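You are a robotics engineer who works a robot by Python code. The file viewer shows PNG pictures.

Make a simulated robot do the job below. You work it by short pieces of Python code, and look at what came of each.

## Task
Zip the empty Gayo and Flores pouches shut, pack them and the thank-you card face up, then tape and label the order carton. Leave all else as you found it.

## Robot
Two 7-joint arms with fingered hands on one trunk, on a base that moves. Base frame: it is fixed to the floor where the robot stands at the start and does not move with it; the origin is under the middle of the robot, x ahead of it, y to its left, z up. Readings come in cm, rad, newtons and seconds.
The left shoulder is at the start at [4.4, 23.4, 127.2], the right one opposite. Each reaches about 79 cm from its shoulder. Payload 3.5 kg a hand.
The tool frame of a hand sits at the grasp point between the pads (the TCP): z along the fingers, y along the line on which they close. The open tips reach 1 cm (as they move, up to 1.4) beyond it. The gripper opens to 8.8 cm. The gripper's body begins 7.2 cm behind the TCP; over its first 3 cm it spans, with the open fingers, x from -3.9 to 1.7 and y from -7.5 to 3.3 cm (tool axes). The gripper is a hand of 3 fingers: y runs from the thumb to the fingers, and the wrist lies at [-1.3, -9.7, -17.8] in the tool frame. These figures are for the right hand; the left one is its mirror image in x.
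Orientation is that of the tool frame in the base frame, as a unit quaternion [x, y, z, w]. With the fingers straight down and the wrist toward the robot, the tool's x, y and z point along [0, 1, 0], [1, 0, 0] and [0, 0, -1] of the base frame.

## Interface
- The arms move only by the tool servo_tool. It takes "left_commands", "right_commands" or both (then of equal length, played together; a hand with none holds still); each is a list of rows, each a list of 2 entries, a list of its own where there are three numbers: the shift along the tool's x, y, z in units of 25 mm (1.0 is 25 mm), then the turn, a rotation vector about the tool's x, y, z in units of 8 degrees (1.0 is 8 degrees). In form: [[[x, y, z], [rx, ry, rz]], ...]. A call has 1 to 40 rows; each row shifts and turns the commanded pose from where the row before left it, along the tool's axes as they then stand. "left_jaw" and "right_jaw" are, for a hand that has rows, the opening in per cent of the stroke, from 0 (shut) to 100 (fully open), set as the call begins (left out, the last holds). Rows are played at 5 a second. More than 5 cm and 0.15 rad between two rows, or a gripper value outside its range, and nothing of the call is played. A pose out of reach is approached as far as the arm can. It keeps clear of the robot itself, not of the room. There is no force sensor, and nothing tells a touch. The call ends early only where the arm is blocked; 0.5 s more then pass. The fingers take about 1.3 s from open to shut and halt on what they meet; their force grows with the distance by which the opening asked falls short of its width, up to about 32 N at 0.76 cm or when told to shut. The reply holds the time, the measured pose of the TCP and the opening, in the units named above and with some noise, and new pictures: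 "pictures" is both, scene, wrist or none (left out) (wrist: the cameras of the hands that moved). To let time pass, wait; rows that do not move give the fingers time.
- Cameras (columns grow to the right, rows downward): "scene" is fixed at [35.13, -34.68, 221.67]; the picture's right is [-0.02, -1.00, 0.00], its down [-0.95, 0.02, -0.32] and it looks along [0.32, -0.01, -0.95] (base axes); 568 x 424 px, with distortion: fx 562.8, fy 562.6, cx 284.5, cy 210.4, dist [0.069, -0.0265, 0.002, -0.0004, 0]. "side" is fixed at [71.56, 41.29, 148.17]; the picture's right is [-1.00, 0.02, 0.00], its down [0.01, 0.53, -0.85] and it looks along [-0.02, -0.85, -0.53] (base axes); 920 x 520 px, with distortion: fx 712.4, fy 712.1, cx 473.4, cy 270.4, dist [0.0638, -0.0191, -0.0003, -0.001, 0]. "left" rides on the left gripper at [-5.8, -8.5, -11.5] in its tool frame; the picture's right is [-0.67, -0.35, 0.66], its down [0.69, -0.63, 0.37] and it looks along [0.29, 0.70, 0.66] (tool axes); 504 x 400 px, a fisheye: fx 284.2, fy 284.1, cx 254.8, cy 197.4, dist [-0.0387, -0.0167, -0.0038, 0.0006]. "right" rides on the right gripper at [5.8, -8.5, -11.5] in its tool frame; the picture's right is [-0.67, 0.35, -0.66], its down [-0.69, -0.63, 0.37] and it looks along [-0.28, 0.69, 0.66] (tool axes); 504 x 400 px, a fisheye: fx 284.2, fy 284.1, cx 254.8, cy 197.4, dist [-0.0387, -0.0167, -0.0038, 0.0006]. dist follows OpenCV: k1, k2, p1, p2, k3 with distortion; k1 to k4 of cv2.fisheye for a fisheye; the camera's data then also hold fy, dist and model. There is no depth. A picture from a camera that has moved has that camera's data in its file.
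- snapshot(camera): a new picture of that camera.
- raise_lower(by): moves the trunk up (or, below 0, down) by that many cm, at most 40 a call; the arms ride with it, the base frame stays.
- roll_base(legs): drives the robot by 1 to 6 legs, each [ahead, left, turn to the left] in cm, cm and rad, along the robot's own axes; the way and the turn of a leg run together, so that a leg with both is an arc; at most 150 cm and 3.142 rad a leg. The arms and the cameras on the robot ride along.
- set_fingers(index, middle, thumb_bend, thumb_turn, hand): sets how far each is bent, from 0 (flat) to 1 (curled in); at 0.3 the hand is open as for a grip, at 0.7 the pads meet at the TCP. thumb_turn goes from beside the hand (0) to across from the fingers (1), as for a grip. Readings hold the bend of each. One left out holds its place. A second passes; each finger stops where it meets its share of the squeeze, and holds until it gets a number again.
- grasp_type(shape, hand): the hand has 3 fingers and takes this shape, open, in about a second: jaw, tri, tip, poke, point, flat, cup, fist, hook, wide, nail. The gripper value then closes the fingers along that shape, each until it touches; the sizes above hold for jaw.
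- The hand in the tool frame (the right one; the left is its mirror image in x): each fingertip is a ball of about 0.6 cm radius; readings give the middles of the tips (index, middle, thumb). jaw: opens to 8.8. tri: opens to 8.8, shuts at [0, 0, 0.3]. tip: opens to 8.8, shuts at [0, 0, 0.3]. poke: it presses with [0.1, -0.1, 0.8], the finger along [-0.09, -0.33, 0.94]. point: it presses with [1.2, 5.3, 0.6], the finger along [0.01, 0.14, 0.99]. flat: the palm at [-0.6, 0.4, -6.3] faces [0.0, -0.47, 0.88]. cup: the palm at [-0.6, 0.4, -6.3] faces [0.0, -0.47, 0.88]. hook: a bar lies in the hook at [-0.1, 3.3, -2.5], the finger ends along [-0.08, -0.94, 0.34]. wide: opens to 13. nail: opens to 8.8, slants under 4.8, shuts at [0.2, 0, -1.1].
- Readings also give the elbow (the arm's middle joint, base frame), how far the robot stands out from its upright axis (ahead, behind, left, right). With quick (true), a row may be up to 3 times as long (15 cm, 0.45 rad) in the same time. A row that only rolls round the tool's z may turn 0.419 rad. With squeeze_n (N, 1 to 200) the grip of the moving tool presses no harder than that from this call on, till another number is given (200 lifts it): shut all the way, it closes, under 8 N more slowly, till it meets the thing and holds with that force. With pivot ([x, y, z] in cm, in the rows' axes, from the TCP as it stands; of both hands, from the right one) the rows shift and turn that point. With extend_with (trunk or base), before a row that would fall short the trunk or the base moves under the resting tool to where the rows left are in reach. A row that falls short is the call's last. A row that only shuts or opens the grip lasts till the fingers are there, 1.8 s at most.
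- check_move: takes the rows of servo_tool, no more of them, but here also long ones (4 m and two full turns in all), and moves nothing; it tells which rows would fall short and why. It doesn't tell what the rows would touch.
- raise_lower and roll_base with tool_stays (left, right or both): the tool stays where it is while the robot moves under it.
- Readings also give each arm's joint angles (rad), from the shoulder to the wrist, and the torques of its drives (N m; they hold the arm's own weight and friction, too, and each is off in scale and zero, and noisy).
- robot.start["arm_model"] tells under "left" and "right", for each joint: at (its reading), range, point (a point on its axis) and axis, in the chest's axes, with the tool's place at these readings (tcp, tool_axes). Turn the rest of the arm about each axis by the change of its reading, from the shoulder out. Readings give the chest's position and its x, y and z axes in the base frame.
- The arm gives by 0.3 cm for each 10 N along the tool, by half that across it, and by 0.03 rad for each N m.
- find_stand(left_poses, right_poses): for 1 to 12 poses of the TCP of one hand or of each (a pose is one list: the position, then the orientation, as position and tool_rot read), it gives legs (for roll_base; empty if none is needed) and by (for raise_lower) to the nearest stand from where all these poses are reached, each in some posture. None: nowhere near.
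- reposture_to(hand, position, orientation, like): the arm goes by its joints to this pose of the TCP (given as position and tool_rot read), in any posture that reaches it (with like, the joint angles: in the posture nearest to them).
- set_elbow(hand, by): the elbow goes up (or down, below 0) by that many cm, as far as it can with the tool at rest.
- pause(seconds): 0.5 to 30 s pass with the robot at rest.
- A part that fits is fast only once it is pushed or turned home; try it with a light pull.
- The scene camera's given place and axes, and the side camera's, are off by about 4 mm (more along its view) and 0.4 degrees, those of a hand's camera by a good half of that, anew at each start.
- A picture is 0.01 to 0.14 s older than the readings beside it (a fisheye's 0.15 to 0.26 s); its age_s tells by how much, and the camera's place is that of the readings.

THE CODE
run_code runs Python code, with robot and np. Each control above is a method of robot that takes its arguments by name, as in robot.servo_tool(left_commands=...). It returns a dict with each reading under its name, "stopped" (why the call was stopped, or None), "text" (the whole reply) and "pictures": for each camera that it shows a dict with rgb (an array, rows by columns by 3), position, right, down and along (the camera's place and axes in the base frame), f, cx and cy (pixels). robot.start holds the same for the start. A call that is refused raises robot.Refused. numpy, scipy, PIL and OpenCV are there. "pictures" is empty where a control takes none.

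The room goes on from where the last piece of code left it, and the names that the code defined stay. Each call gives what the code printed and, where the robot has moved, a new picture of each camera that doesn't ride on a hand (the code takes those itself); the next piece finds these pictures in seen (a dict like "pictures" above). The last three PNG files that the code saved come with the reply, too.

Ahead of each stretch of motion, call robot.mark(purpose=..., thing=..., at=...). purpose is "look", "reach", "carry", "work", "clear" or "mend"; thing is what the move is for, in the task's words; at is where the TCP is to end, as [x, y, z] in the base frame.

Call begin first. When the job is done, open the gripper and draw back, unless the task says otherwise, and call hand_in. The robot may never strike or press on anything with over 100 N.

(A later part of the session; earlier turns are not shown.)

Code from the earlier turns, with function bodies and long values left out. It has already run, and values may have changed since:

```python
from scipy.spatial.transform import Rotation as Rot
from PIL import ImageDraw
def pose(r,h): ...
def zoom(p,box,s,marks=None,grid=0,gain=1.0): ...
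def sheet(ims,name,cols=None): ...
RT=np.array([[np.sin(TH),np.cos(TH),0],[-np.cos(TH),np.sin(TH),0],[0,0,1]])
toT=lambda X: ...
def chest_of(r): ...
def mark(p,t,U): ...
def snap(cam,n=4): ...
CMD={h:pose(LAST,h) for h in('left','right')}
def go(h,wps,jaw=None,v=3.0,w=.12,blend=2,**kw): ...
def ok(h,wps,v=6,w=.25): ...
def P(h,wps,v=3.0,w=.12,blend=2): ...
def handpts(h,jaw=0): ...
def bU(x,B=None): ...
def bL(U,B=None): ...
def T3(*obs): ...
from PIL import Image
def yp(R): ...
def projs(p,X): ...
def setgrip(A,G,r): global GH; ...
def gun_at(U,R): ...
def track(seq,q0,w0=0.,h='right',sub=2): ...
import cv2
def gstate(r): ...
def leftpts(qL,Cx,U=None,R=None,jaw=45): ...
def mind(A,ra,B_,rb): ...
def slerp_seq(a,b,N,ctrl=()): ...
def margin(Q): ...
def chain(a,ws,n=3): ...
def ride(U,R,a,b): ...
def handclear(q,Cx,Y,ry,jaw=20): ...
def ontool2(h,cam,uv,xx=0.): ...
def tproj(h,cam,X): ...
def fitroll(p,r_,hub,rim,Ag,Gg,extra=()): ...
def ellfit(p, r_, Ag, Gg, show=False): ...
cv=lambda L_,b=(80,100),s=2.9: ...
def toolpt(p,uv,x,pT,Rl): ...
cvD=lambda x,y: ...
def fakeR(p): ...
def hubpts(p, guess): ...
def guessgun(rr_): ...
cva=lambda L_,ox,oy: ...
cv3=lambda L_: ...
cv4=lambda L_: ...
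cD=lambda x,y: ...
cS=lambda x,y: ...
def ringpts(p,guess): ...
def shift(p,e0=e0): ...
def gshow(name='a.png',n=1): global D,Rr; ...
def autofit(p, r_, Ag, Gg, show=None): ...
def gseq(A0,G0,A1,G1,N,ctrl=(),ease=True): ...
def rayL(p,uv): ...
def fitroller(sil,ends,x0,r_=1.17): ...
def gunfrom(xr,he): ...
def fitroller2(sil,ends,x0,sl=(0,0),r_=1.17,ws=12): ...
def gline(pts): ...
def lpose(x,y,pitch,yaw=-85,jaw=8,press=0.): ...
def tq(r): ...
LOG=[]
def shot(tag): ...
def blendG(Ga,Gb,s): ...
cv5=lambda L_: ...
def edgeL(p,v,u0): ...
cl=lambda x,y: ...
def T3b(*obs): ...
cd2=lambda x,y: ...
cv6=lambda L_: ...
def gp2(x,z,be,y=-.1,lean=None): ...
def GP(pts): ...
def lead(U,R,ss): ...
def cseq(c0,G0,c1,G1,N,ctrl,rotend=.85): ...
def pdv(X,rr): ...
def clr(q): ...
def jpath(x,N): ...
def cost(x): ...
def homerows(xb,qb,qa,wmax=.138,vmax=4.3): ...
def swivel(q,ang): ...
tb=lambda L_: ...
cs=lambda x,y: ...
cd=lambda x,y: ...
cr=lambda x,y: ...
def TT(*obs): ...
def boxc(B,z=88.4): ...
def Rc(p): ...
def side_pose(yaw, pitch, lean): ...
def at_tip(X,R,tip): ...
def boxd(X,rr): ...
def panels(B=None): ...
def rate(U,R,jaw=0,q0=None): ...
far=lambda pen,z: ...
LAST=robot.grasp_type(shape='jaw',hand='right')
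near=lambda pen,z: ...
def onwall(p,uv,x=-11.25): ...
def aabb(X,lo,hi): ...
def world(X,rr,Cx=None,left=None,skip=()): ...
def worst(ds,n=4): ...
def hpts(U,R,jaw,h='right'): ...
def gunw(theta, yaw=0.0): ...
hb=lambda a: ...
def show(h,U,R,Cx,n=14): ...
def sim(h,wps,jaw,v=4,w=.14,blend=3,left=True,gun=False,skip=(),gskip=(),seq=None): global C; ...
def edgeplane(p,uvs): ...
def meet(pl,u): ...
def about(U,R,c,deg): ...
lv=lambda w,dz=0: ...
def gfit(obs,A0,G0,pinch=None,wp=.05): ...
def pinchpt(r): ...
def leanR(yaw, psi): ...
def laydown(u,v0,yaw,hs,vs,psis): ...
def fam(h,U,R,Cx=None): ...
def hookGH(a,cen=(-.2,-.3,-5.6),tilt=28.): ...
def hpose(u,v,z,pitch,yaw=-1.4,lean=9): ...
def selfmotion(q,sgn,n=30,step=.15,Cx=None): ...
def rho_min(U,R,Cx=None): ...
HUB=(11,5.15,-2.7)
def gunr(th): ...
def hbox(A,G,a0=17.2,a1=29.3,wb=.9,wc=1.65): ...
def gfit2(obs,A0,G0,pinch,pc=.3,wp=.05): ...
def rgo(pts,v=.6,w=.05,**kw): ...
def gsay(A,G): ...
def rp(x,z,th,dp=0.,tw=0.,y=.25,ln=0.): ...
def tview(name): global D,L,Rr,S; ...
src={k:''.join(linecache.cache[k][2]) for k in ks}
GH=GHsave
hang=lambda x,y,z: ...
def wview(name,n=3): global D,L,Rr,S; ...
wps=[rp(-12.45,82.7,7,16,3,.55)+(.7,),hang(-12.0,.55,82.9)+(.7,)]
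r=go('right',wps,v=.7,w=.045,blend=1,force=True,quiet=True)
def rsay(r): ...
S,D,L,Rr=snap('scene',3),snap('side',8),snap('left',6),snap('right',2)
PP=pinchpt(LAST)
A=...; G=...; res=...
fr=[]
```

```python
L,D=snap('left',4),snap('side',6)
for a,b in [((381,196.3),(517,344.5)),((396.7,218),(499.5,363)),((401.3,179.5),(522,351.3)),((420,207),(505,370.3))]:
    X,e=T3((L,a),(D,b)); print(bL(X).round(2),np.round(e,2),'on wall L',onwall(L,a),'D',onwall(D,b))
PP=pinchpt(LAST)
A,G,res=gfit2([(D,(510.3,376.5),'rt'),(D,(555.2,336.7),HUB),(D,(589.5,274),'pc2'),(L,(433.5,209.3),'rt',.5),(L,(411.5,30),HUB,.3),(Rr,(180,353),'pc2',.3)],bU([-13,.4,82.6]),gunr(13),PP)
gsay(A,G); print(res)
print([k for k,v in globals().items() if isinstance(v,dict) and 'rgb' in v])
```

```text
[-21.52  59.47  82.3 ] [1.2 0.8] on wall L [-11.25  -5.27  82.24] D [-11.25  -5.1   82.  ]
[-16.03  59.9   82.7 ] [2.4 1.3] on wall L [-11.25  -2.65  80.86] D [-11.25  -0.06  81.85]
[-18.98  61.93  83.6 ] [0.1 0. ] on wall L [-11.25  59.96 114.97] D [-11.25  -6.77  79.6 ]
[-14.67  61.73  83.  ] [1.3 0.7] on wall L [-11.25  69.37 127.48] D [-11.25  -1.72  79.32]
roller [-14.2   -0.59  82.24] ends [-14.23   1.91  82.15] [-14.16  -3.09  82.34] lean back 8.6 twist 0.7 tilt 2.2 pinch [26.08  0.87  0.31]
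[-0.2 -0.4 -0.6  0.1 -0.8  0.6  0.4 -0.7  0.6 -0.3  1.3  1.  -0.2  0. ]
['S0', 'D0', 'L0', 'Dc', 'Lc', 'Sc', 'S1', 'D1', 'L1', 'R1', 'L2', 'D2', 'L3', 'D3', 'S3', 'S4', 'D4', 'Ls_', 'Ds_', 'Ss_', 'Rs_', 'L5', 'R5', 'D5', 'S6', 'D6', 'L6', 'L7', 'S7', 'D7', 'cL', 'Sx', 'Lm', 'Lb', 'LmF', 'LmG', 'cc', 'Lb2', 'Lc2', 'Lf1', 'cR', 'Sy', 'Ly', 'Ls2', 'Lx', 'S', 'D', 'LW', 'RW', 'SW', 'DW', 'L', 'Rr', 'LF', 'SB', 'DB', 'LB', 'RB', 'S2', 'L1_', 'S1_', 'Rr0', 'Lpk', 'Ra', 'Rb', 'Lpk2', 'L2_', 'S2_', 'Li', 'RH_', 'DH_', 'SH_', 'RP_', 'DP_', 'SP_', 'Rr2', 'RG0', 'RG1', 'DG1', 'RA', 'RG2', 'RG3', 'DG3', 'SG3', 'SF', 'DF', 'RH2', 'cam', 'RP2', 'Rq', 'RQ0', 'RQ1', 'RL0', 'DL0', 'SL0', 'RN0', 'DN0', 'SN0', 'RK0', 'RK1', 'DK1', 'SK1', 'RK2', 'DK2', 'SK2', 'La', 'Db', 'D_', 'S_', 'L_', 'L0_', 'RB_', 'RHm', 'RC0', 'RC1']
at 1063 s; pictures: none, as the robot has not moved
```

```python
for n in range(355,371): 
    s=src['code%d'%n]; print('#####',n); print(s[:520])
ims=[]
for tag,r_,R_,D_,S_,L_ in LOG[:2]:
    ims+=[zoom(D_,(335,235,435,325),6.2,gain=1.6),zoom(S_,(305,150,385,230),7,gain=1.4),zoom(L_,(80,280,200,400),4.7,gain=1.6)]
for tag,r_,R_,D_,S_,L_ in LOG[2:5]:
    ims+=[zoom(L_,(300,120,440,260),4.2,gain=2.0)]
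sheet(ims,'c.png',3)
```

```text
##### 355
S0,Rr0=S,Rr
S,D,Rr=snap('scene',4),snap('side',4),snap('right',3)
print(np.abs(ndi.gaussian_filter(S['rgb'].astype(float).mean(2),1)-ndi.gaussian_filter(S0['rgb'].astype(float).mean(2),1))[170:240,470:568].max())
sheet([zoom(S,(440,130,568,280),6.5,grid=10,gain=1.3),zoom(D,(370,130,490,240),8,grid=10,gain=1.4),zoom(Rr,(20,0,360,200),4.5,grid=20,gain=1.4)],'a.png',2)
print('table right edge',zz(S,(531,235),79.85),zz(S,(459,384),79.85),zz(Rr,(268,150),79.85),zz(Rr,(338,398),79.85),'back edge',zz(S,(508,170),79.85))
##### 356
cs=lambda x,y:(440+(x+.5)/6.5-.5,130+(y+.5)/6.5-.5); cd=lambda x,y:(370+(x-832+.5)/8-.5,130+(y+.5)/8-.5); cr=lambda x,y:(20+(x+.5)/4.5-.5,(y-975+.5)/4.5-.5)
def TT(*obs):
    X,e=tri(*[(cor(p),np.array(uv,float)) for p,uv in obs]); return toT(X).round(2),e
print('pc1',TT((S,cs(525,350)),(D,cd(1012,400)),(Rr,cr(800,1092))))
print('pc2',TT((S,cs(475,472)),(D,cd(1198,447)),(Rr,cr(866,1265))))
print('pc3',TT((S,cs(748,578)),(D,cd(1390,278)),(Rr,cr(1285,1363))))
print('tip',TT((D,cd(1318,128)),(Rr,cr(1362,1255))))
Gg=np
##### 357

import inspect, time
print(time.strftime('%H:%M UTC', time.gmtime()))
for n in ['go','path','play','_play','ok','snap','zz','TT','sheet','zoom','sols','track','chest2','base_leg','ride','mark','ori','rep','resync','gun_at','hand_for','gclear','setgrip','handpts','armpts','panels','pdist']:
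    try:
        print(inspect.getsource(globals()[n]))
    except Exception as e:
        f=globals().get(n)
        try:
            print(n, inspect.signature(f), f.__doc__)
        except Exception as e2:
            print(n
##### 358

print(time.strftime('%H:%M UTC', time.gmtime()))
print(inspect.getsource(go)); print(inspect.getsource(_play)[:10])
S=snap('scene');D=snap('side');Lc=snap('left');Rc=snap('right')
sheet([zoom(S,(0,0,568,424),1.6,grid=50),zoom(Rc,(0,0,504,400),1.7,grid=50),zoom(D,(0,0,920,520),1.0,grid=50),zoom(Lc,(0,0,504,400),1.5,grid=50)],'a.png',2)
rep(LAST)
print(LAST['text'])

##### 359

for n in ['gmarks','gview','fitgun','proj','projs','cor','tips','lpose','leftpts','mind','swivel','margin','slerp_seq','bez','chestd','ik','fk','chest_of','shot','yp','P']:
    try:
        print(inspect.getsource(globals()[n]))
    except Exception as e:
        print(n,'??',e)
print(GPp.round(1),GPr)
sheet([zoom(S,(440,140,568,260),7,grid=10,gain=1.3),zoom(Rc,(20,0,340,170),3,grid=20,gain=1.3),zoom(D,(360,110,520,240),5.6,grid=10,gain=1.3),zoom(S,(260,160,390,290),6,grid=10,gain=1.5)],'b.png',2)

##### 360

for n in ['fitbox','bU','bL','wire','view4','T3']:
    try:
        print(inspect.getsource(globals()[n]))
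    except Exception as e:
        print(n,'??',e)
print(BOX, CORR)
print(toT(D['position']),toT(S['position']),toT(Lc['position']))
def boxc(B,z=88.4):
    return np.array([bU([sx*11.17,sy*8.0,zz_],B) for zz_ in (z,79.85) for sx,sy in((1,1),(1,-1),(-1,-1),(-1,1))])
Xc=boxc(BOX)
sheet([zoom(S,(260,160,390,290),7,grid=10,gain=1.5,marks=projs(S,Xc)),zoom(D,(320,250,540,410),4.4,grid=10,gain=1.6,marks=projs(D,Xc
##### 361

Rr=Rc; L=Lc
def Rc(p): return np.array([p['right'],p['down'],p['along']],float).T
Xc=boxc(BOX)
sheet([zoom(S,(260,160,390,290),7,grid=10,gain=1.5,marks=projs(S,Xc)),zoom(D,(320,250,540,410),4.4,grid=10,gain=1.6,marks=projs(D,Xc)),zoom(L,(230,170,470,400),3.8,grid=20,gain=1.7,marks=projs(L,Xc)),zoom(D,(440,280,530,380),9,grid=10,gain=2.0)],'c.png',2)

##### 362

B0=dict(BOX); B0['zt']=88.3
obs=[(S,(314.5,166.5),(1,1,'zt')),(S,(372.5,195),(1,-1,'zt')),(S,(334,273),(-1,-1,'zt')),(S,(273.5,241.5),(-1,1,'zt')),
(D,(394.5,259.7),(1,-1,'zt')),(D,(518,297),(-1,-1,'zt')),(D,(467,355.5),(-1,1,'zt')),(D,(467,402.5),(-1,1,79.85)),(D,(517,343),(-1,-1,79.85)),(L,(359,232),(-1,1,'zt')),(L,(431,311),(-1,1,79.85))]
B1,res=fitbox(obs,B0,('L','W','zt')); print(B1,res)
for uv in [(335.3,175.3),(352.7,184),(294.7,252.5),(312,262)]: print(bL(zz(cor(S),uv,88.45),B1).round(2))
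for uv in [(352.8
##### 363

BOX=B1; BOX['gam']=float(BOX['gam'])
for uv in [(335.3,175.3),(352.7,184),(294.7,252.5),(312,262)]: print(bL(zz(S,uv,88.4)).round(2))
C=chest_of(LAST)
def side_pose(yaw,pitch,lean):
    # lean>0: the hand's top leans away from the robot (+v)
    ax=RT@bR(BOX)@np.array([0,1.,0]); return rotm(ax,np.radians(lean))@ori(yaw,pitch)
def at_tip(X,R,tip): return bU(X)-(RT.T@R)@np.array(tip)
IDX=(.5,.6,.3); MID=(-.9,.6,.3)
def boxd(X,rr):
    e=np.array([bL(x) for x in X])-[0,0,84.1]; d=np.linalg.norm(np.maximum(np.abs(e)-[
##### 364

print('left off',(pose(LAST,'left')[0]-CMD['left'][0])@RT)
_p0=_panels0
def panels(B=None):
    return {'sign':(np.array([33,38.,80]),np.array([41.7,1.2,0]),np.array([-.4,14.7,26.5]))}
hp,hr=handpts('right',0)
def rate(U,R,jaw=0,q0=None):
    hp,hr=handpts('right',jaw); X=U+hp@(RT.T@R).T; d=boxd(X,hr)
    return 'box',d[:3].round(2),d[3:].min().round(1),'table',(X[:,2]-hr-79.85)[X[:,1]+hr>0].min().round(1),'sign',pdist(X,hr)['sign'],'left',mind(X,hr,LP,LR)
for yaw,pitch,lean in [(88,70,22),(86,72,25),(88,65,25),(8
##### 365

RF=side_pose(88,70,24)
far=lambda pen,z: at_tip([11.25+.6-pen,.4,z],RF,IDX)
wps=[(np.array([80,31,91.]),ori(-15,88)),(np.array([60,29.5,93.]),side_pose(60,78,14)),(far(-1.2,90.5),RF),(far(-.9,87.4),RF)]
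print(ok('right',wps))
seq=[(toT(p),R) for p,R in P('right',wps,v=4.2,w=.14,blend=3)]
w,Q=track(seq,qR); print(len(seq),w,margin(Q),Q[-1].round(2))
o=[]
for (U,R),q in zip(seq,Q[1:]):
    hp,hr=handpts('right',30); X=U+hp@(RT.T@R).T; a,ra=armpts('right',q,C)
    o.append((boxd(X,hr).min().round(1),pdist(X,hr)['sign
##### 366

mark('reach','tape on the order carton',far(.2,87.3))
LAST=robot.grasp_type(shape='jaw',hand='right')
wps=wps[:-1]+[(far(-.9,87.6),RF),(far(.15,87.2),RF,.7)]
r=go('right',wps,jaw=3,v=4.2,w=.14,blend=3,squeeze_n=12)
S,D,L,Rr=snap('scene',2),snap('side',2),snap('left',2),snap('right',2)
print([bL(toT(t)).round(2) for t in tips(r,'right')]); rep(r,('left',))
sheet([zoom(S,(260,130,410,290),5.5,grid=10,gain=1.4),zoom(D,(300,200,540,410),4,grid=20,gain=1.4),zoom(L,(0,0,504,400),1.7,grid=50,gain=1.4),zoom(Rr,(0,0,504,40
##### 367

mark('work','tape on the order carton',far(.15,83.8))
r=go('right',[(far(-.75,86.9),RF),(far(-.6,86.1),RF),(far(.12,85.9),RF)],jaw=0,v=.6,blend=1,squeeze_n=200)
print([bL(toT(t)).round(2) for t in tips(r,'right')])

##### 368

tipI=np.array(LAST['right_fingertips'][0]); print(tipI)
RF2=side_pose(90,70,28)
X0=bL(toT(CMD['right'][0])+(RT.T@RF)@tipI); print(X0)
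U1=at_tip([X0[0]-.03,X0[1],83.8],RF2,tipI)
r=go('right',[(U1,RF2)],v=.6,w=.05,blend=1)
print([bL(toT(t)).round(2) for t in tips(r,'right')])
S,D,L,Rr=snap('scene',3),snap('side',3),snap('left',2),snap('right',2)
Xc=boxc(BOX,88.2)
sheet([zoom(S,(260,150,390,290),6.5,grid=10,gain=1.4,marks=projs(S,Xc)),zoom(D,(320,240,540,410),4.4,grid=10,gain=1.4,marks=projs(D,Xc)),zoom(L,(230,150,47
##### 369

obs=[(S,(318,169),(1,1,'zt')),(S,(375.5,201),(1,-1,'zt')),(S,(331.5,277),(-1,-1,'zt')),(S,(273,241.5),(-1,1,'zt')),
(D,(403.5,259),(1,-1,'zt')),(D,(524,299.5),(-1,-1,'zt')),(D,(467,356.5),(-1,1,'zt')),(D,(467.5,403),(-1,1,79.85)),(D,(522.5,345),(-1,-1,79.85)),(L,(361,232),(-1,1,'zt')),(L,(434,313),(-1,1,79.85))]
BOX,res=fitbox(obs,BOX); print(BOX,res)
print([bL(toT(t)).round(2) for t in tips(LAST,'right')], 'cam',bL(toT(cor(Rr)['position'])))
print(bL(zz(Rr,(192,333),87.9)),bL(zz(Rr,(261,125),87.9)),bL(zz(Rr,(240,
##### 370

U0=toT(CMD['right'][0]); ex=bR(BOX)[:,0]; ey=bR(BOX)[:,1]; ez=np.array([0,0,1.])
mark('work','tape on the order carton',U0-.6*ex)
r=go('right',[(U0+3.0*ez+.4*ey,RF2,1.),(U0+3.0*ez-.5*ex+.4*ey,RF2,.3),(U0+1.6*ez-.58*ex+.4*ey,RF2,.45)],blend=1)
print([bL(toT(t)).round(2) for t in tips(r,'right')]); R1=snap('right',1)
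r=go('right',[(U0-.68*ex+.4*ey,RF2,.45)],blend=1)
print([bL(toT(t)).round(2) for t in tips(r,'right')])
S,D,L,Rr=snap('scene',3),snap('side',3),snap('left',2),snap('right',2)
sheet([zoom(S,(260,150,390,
at 1063 s; pictures: c.png
```

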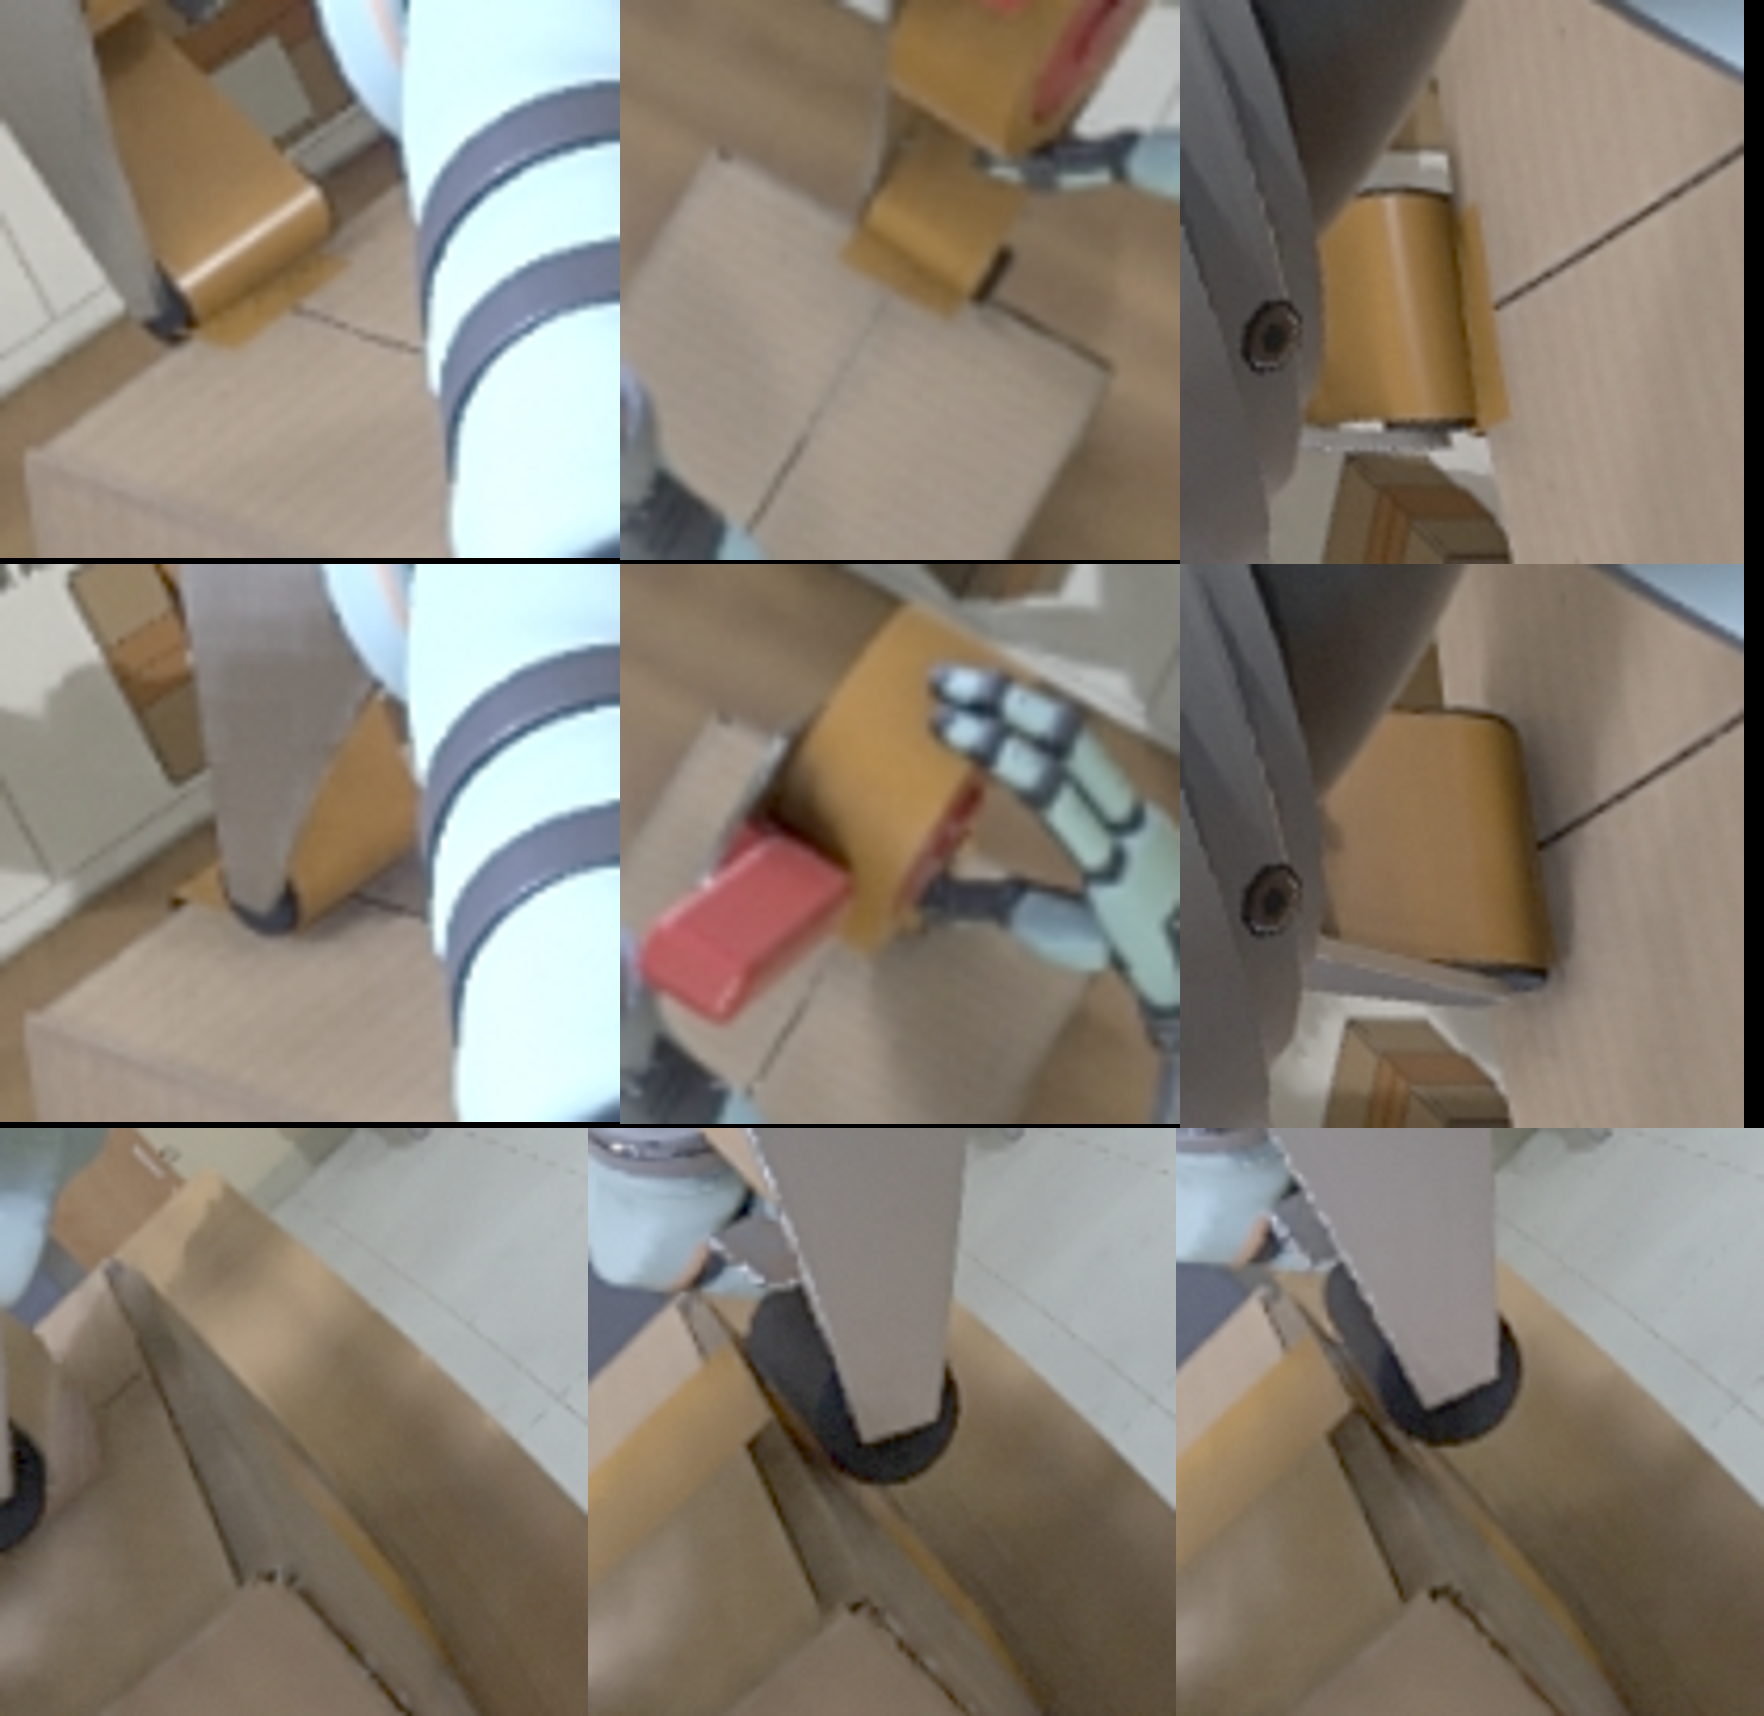

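```python
setgrip(A,G,LAST); GHr2=GH
p,R=pose(LAST,'right'); print(((p-CMD['right'][0])@RT).round(2))
pts=[(-12.45,82.4,8,2,0,-.4),(-12.45,83.0,8,6.5,0,-.2),(-12.45,87.9,8,6.5,0,.3)]
for x in pts: w_=rp(*x); print(bL(w_[0]).round(2),np.round(yp(w_[1]),1))
print(bL(toT(CMD['right'][0])).round(2),np.round(yp(CMD['right'][1]),1))
o_=ok('right',[rp(*x) for x in pts]); print(o_)
if o_[0]:
    mark('work','tape on the order carton (near tail)',rp(*pts[-1])[0])
    r=rgo(pts,v=.6,w=.035)
    S,D,L,Rr=snap('scene',1),snap('side',3),snap('left',2),snap('right',1)
    sheet([zoom(D,(470,270,590,400),6,grid=10,gain=1.9),zoom(L,(320,90,460,260),4.6,grid=10,gain=2.0),zoom(Rr,(90,170,320,400),3.3,grid=10,gain=1.6),zoom(D,(480,320,545,395),10,grid=5,gain=2.3)],'a.png',2)
```

```text
[ 0.06 -0.02 -0.01]
[-16.72  -0.65 108.36] [-0.3 75.6]
[-16.75  -0.45 108.96] [ 0.3 71. ]
[-16.75   0.05 113.86] [ 0.3 71. ]
[-18.69   0.15 108.16] [ 0.5 77.2]
(True, [1, 2, 3], 'every row is in reach')
t 1069.3 None off [ 0.22 -0.16 -0.2 ] rot [ 0.15 -0.08 -0.06] tips [[0.4, 1.35, 0.36], [-1.07, 1.34, 0.32], [0.03, -1.53, 0.24]] tq [13.27, 4.93, 6.91, -0.14, -1.43, -0.74, 0.06] Loff [-0.09 -0.06  0.63]
at 1070 s; pictures: scene, side, a.png
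```

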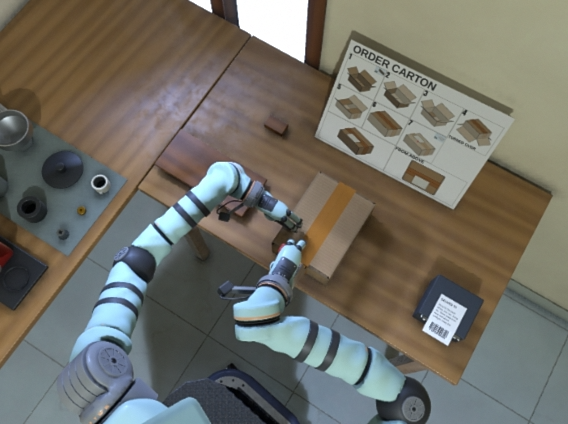

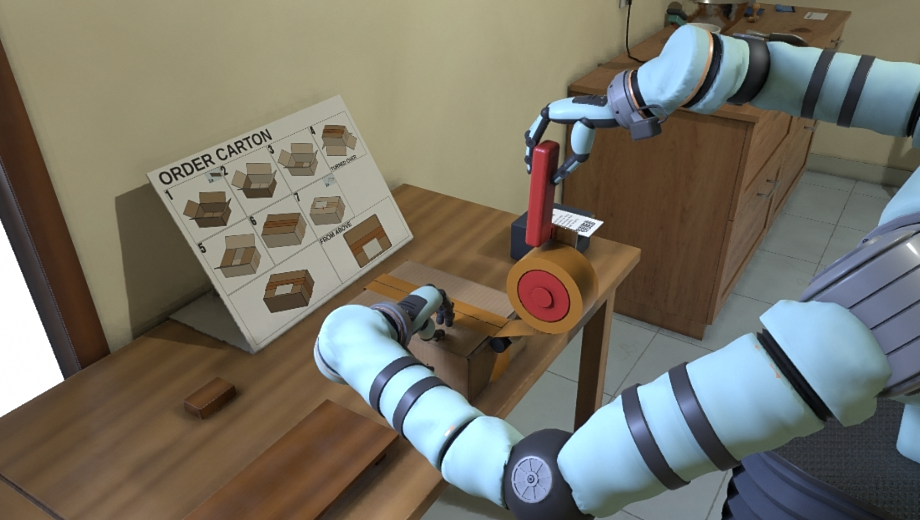

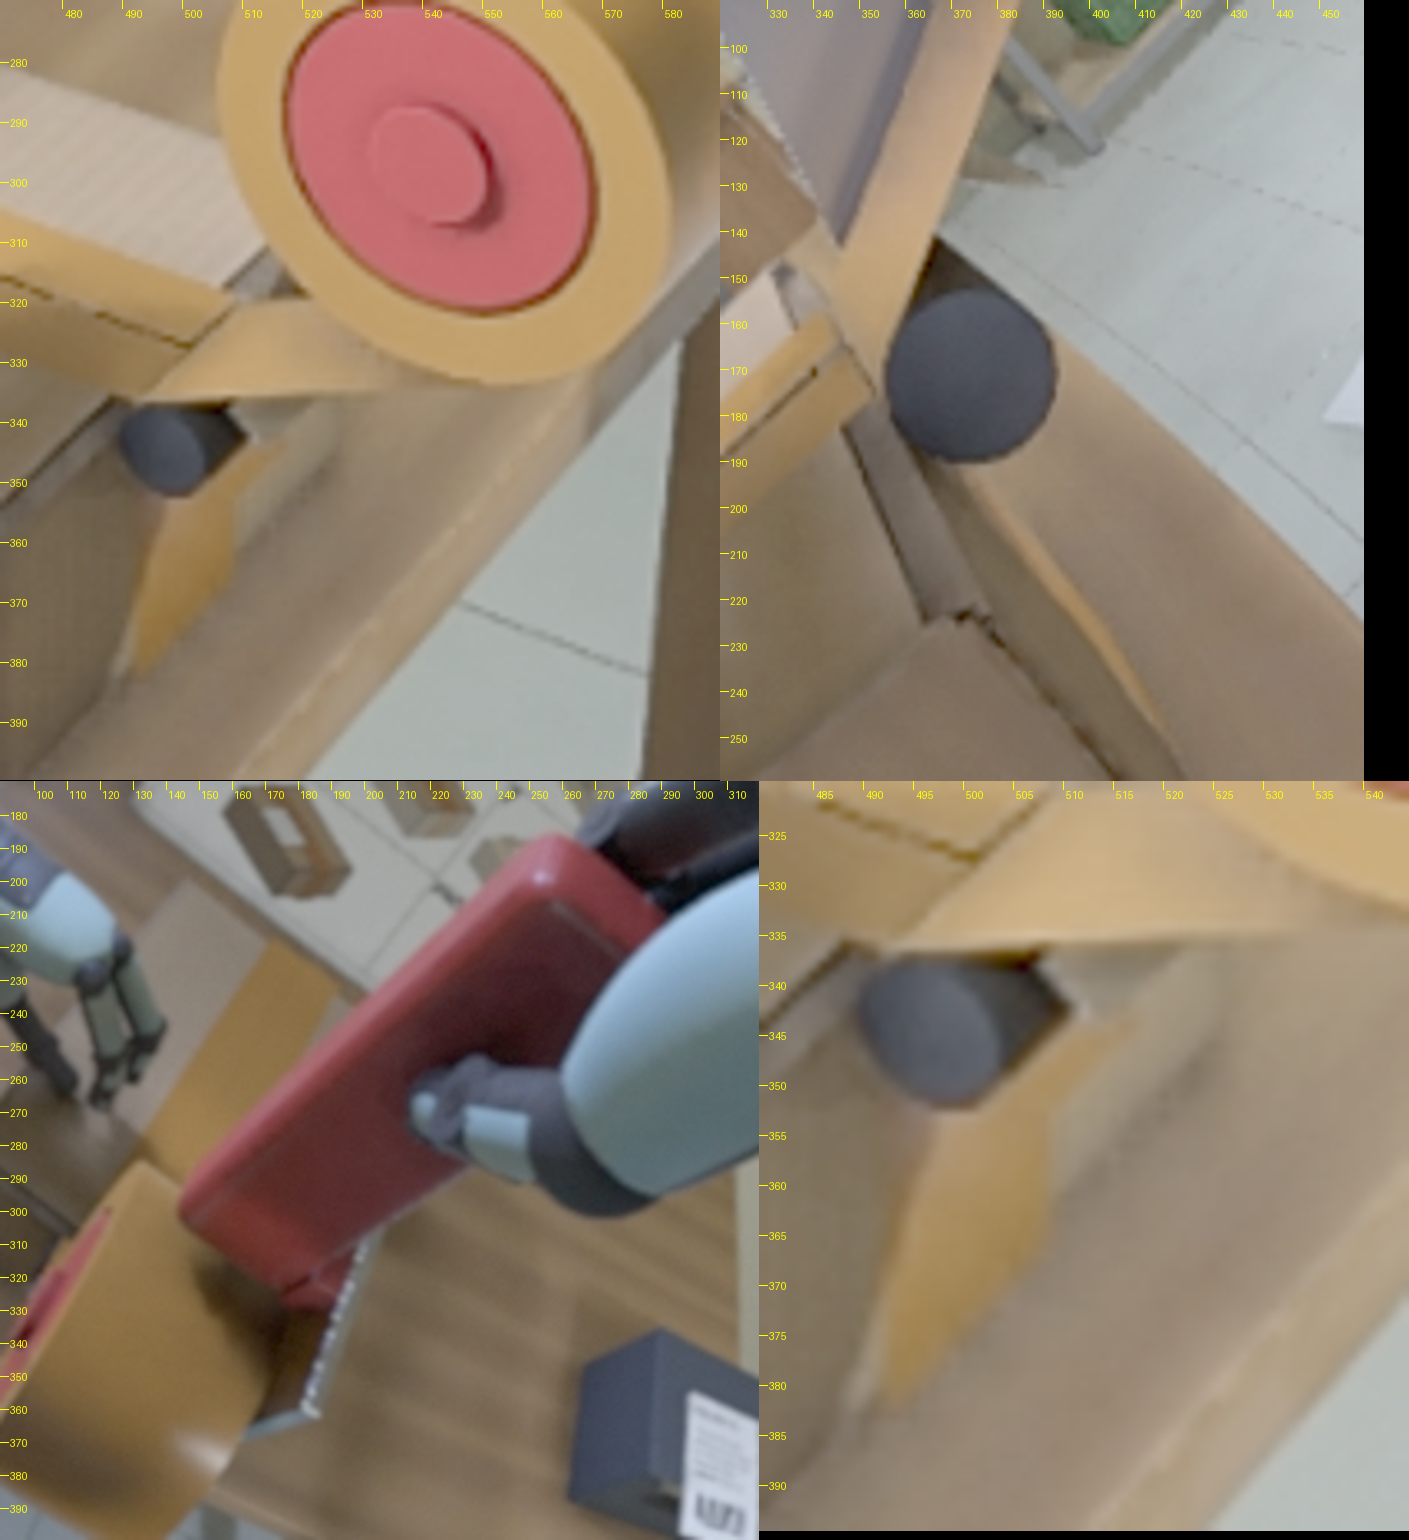

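```python
PP=pinchpt(LAST)
A,G,res=gfit2([(D,(496.5,344.5),'rt'),(D,(541.2,297),HUB),(L,(374.5,171.5),'rt',.5),(Rr,(184.5,362),'pc2',.3)],bU([-12.45,.3,87.9]),gunr(8),PP)
gsay(A,G); print(res); p,R=pose(LAST,'right'); Am,Gm=gun_at(toT(p),R); gsay(Am,Gm)
qR=np.array(LAST['right_joint angles']); C=chest_of(LAST)
for pts in ([(-12.4,88.7,7,6.5,0,.1),(-12.35,88.75,-16,8,0,0),(-11.9,89.25,-16,8.5,0,0),(-11.2,89.45,-16,9,0,0),(-7.5,89.45,-15,9,0,0)],):
    wps=[rp(*x) for x in pts]
    for w_ in wps: print(bL(w_[0]).round(2),np.round(yp(w_[1]),1))
    print(ok('right',wps))
    seq=[(toT(p),R) for p,R in P('right',wps,v=1.,w=.06,blend=1)]
    w,Q=track(seq,qR); print(len(seq),w,margin(Q),Q[:,1].max().round(2),Q[-1].round(2))
```

```text
roller [-12.53   0.63  87.86] ends [-12.53   3.13  87.92] [-12.52  -1.87  87.81] lean back 7.4 twist 0.2 tilt -1.3 pinch [25.84  1.03  0.33]
[-0.4 -0.4  0.3 -0.1  0.2 -0.  -0.4  0.8  0.6  0.2]
roller [-9.66  0.04 88.37] ends [-9.66  2.54 88.37] [-9.66 -2.46 88.37] lean back 14.7 twist -0.1 tilt 0.1 pinch [25.99  0.68  0.36]
[-16.24  -0.15 114.73] [ 0.2 72. ]
[ -5.72  -0.25 114.22] [-2.5 93.7]
[ -5.27  -0.25 114.72] [-2.5 93.2]
[ -4.58  -0.25 114.92] [-2.4 92.7]
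[ -1.32  -0.25 115.03] [-2.3 91.7]
(True, [1, 3, 4, 5, 6], 'every row is in reach')
18 1.4763913961356439e-05 [1.07 0.45 1.55 0.59 1.34 0.65 0.66] 0.32 [ 1.9   0.05 -0.8   0.63  1.42 -1.69  1.35]
at 1073 s; pictures: scene, side
```

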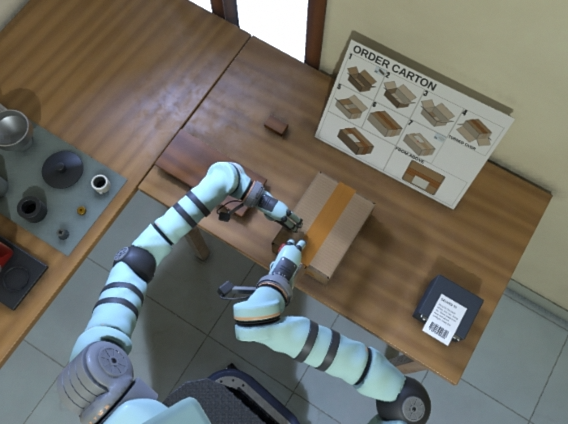

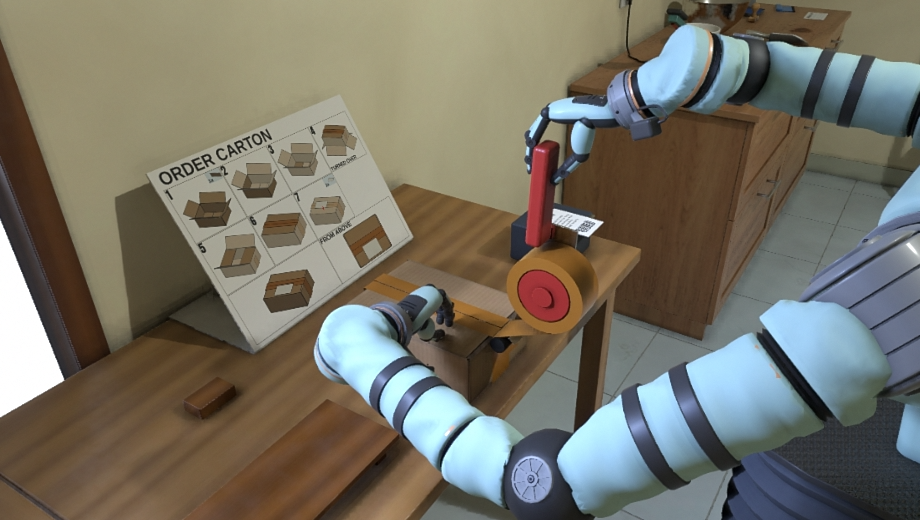

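```python
pts=[(-12.35,88.5,5,6.5,0,-.1),(-12.25,88.6,-16,8,1,-.2),(-11.9,89.15,-16,9,1,-.2),(-11.1,89.45,-16,9.5,1,-.2),(-7.2,89.45,-15,9.5,1,-.2)]
wps=[rp(*x)+(v,) for x,v in zip(pts,(.7,1.3,.35,.35,.5))]
mark('work','tape on the order carton (near tail)',wps[-1][0])
r=go('right',wps,v=1.,w=.06,blend=1,force=True,quiet=True); rsay(r)
S,D,L,Rr=snap('scene',2),snap('side',3),snap('left',2),snap('right',1)
sheet([zoom(D,(420,200,560,400),4.4,grid=10,gain=1.7),zoom(L,(200,20,420,260),3.6,grid=10,gain=1.8),zoom(Rr,(60,150,320,400),3.2,grid=10,gain=1.6),zoom(D,(470,305,545,395),9.5,grid=5,gain=2.1)],'a.png',2)
```

```text
t 1077.8 None off [ 0.12 -0.17  0.23] rot [ 0.27  0.12 -0.04] tips [[0.71, 1.24, 0.34], [-0.91, 1.3, 0.31], [0.2, -1.58, 0.2]] tq [12.27, 5.68, 1.99, 1.42, -0.35, 0.18, 0.04] Loff [-0.1  -0.08  0.64]
at 1079 s; pictures: scene, side, a.png
```

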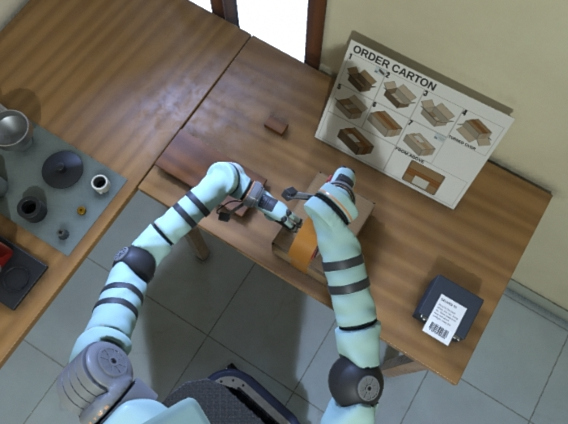

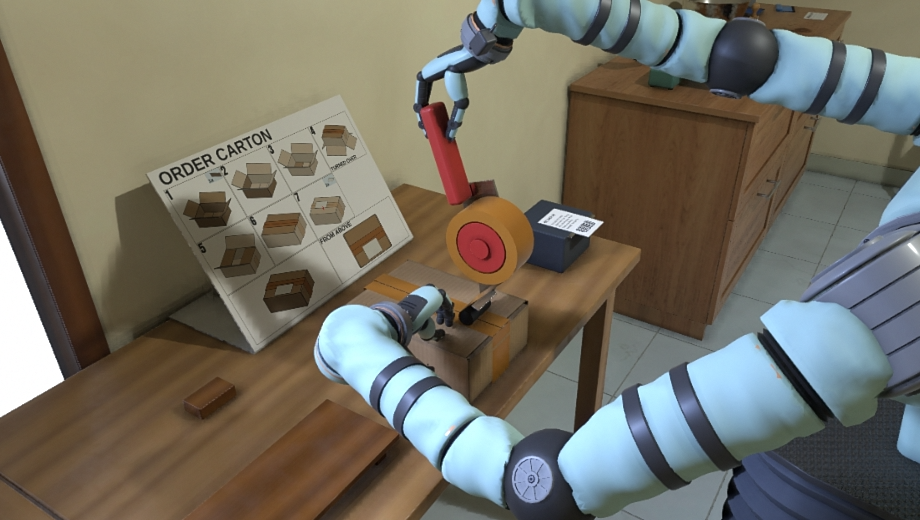

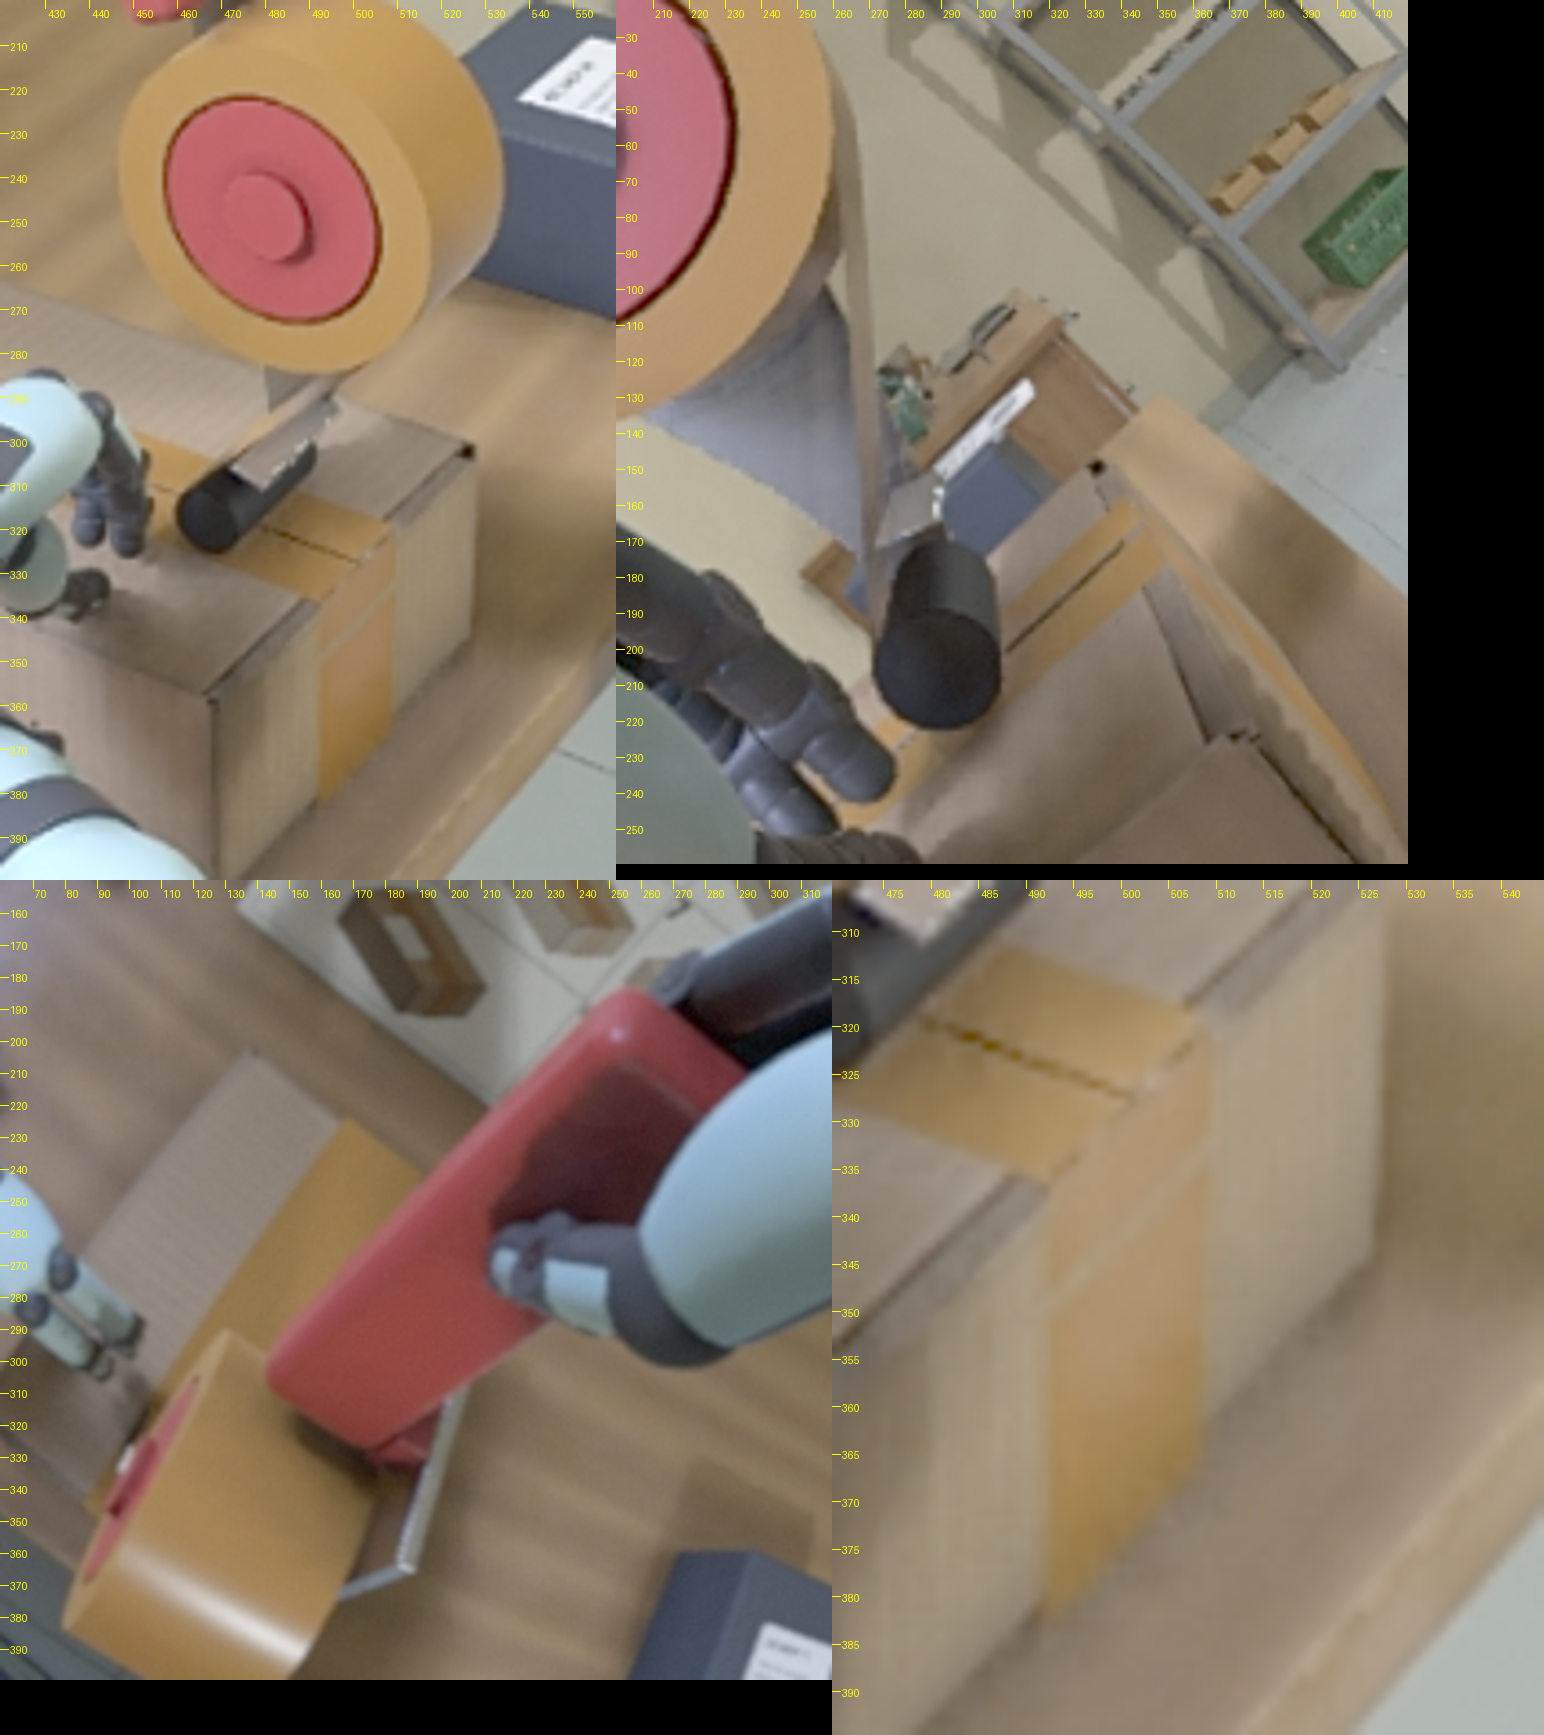

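```python
D=snap('side',8); S=snap('scene',2); L=snap('left',2); Rr=snap('right',2)
p,R=pose(LAST,'right'); U=toT(p); Rt=RT.T@R
PP=pinchpt(LAST)
A,G,res=gfit2([(D,(466.3,317.7),'rt'),(D,(479.5,248),HUB),(L,(288.3,206),'rt',.5),(Rr,(187.5,364.5),'pc2',.3)],bU([-6.5,0,90]),gunr(-14),PP)
gsay(A,G); print(res)
def rect(pic,U,Rt,x0,yr=(-9,6),zr=(-11,4),s=55):
    ys=np.arange(yr[1],yr[0],-1/s); zs=np.arange(zr[0],zr[1],1/s); Y,Z=np.meshgrid(ys,zs)
    X=U+np.c_[np.full(Y.size,x0),Y.ravel(),Z.ravel()]@Rt.T
    uv=projs(pic,X[::1]) if len(X)<3000 else None
    g=np.array([[projs(pic,(U+Rt@np.array([x0,y,z]))[None])[0] for y in (yr[1],yr[0])] for z in zr]).reshape(4,2).astype(np.float32)
    W,H=len(ys),len(zs); M=cv2.getPerspectiveTransform(np.float32([[0,0],[W,0],[0,H],[W,H]]),g)
    im=cv2.warpPerspective(np.clip(pic['rgb']*1.25,0,255).astype(np.uint8),M,(W,H),flags=cv2.INTER_CUBIC|cv2.WARP_INVERSE_MAP)
    im=Image.fromarray(im); d=ImageDraw.Draw(im)
    for y in range(yr[0],yr[1]+1):
        d.text(((yr[1]-y)*s+2,2),str(y),fill='yellow')
        for z in range(zr[0],zr[1]+1): cx,cy=(yr[1]-y)*s,(z-zr[0])*s; d.ellipse([cx-1.5,cy-1.5,cx+1.5,cy+1.5],fill='yellow')
    for z in range(zr[0],zr[1]+1): d.text((2,(z-zr[0])*s+2),str(z),fill='yellow')
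    return im
import cv2
from PIL import Image,ImageDraw
print('view dir in tool',(((U-toT(D['position']))/np.linalg.norm(U-toT(D['position'])))@Rt).round(2),LAST['right_fingertips'])
print('handle corners in tool',[((A+G@np.array([29.3,hb(29.3)+sb*.9,c])-U)@Rt).round(2) for sb in(-1,1) for c in(-1.65,1.65)])
sheet([rect(D,U,Rt,.6),rect(D,U,Rt,1.8)],'b.png',2)
hp,hr=handpts('right',14); print(np.c_[hp,hr].round(1)[:45].tolist())
```

```text
roller [-6.91 -0.11 89.77] ends [-7.05  2.39 89.81] [-6.78 -2.6  89.74] lean back -14.7 twist 3.0 tilt -0.8 pinch [25.82  1.03  0.33]
[-0.3 -0.   0.3  0.4 -0.3 -0.3 -0.1  0.8  0.6  0.2]
view dir in tool [-0.8   0.56  0.24] [[0.71, 1.24, 0.34], [-0.91, 1.3, 0.31], [0.2, -1.58, 0.2]]
handle corners in tool [array([ 2.48,  1.92, -2.51]), array([-0.79,  2.08, -2.91]), array([ 2.44,  0.17, -2.95]), array([-0.83,  0.33, -3.34])]
[[0.5, 1.2, 0.3, 0.6], [-0.9, 1.2, 0.3, 0.6], [0.0, -1.2, 0.3, 0.6], [0.5, 2.4, -1.3, 0.8], [0.5, 3.6, -3.0, 0.9], [0.5, 3.1, -7.2, 1.1], [-1.3, 2.4, -1.3, 0.8], [-1.3, 3.6, -3.0, 0.9], [-1.3, 3.1, -7.2, 1.1], [0.0, -2.3, -1.3, 0.9], [0.0, -2.9, -4.3, 1.4], [0.0, -2.5, -7.5, 2.0], [-0.8, 0.0, -8.5, 2.6], [-1.2, -4.0, -11.0, 3.6], [-1.3, -7.0, -14.5, 4.2], [-1.3, -9.7, -17.8, 4.8], [5.8, -8.5, -11.5, 1.2], [6.3, -9.6, -12.6, 2.2], [3.0, -7.5, -12.0, 1.2]]
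at 1084 s; pictures: b.png
```

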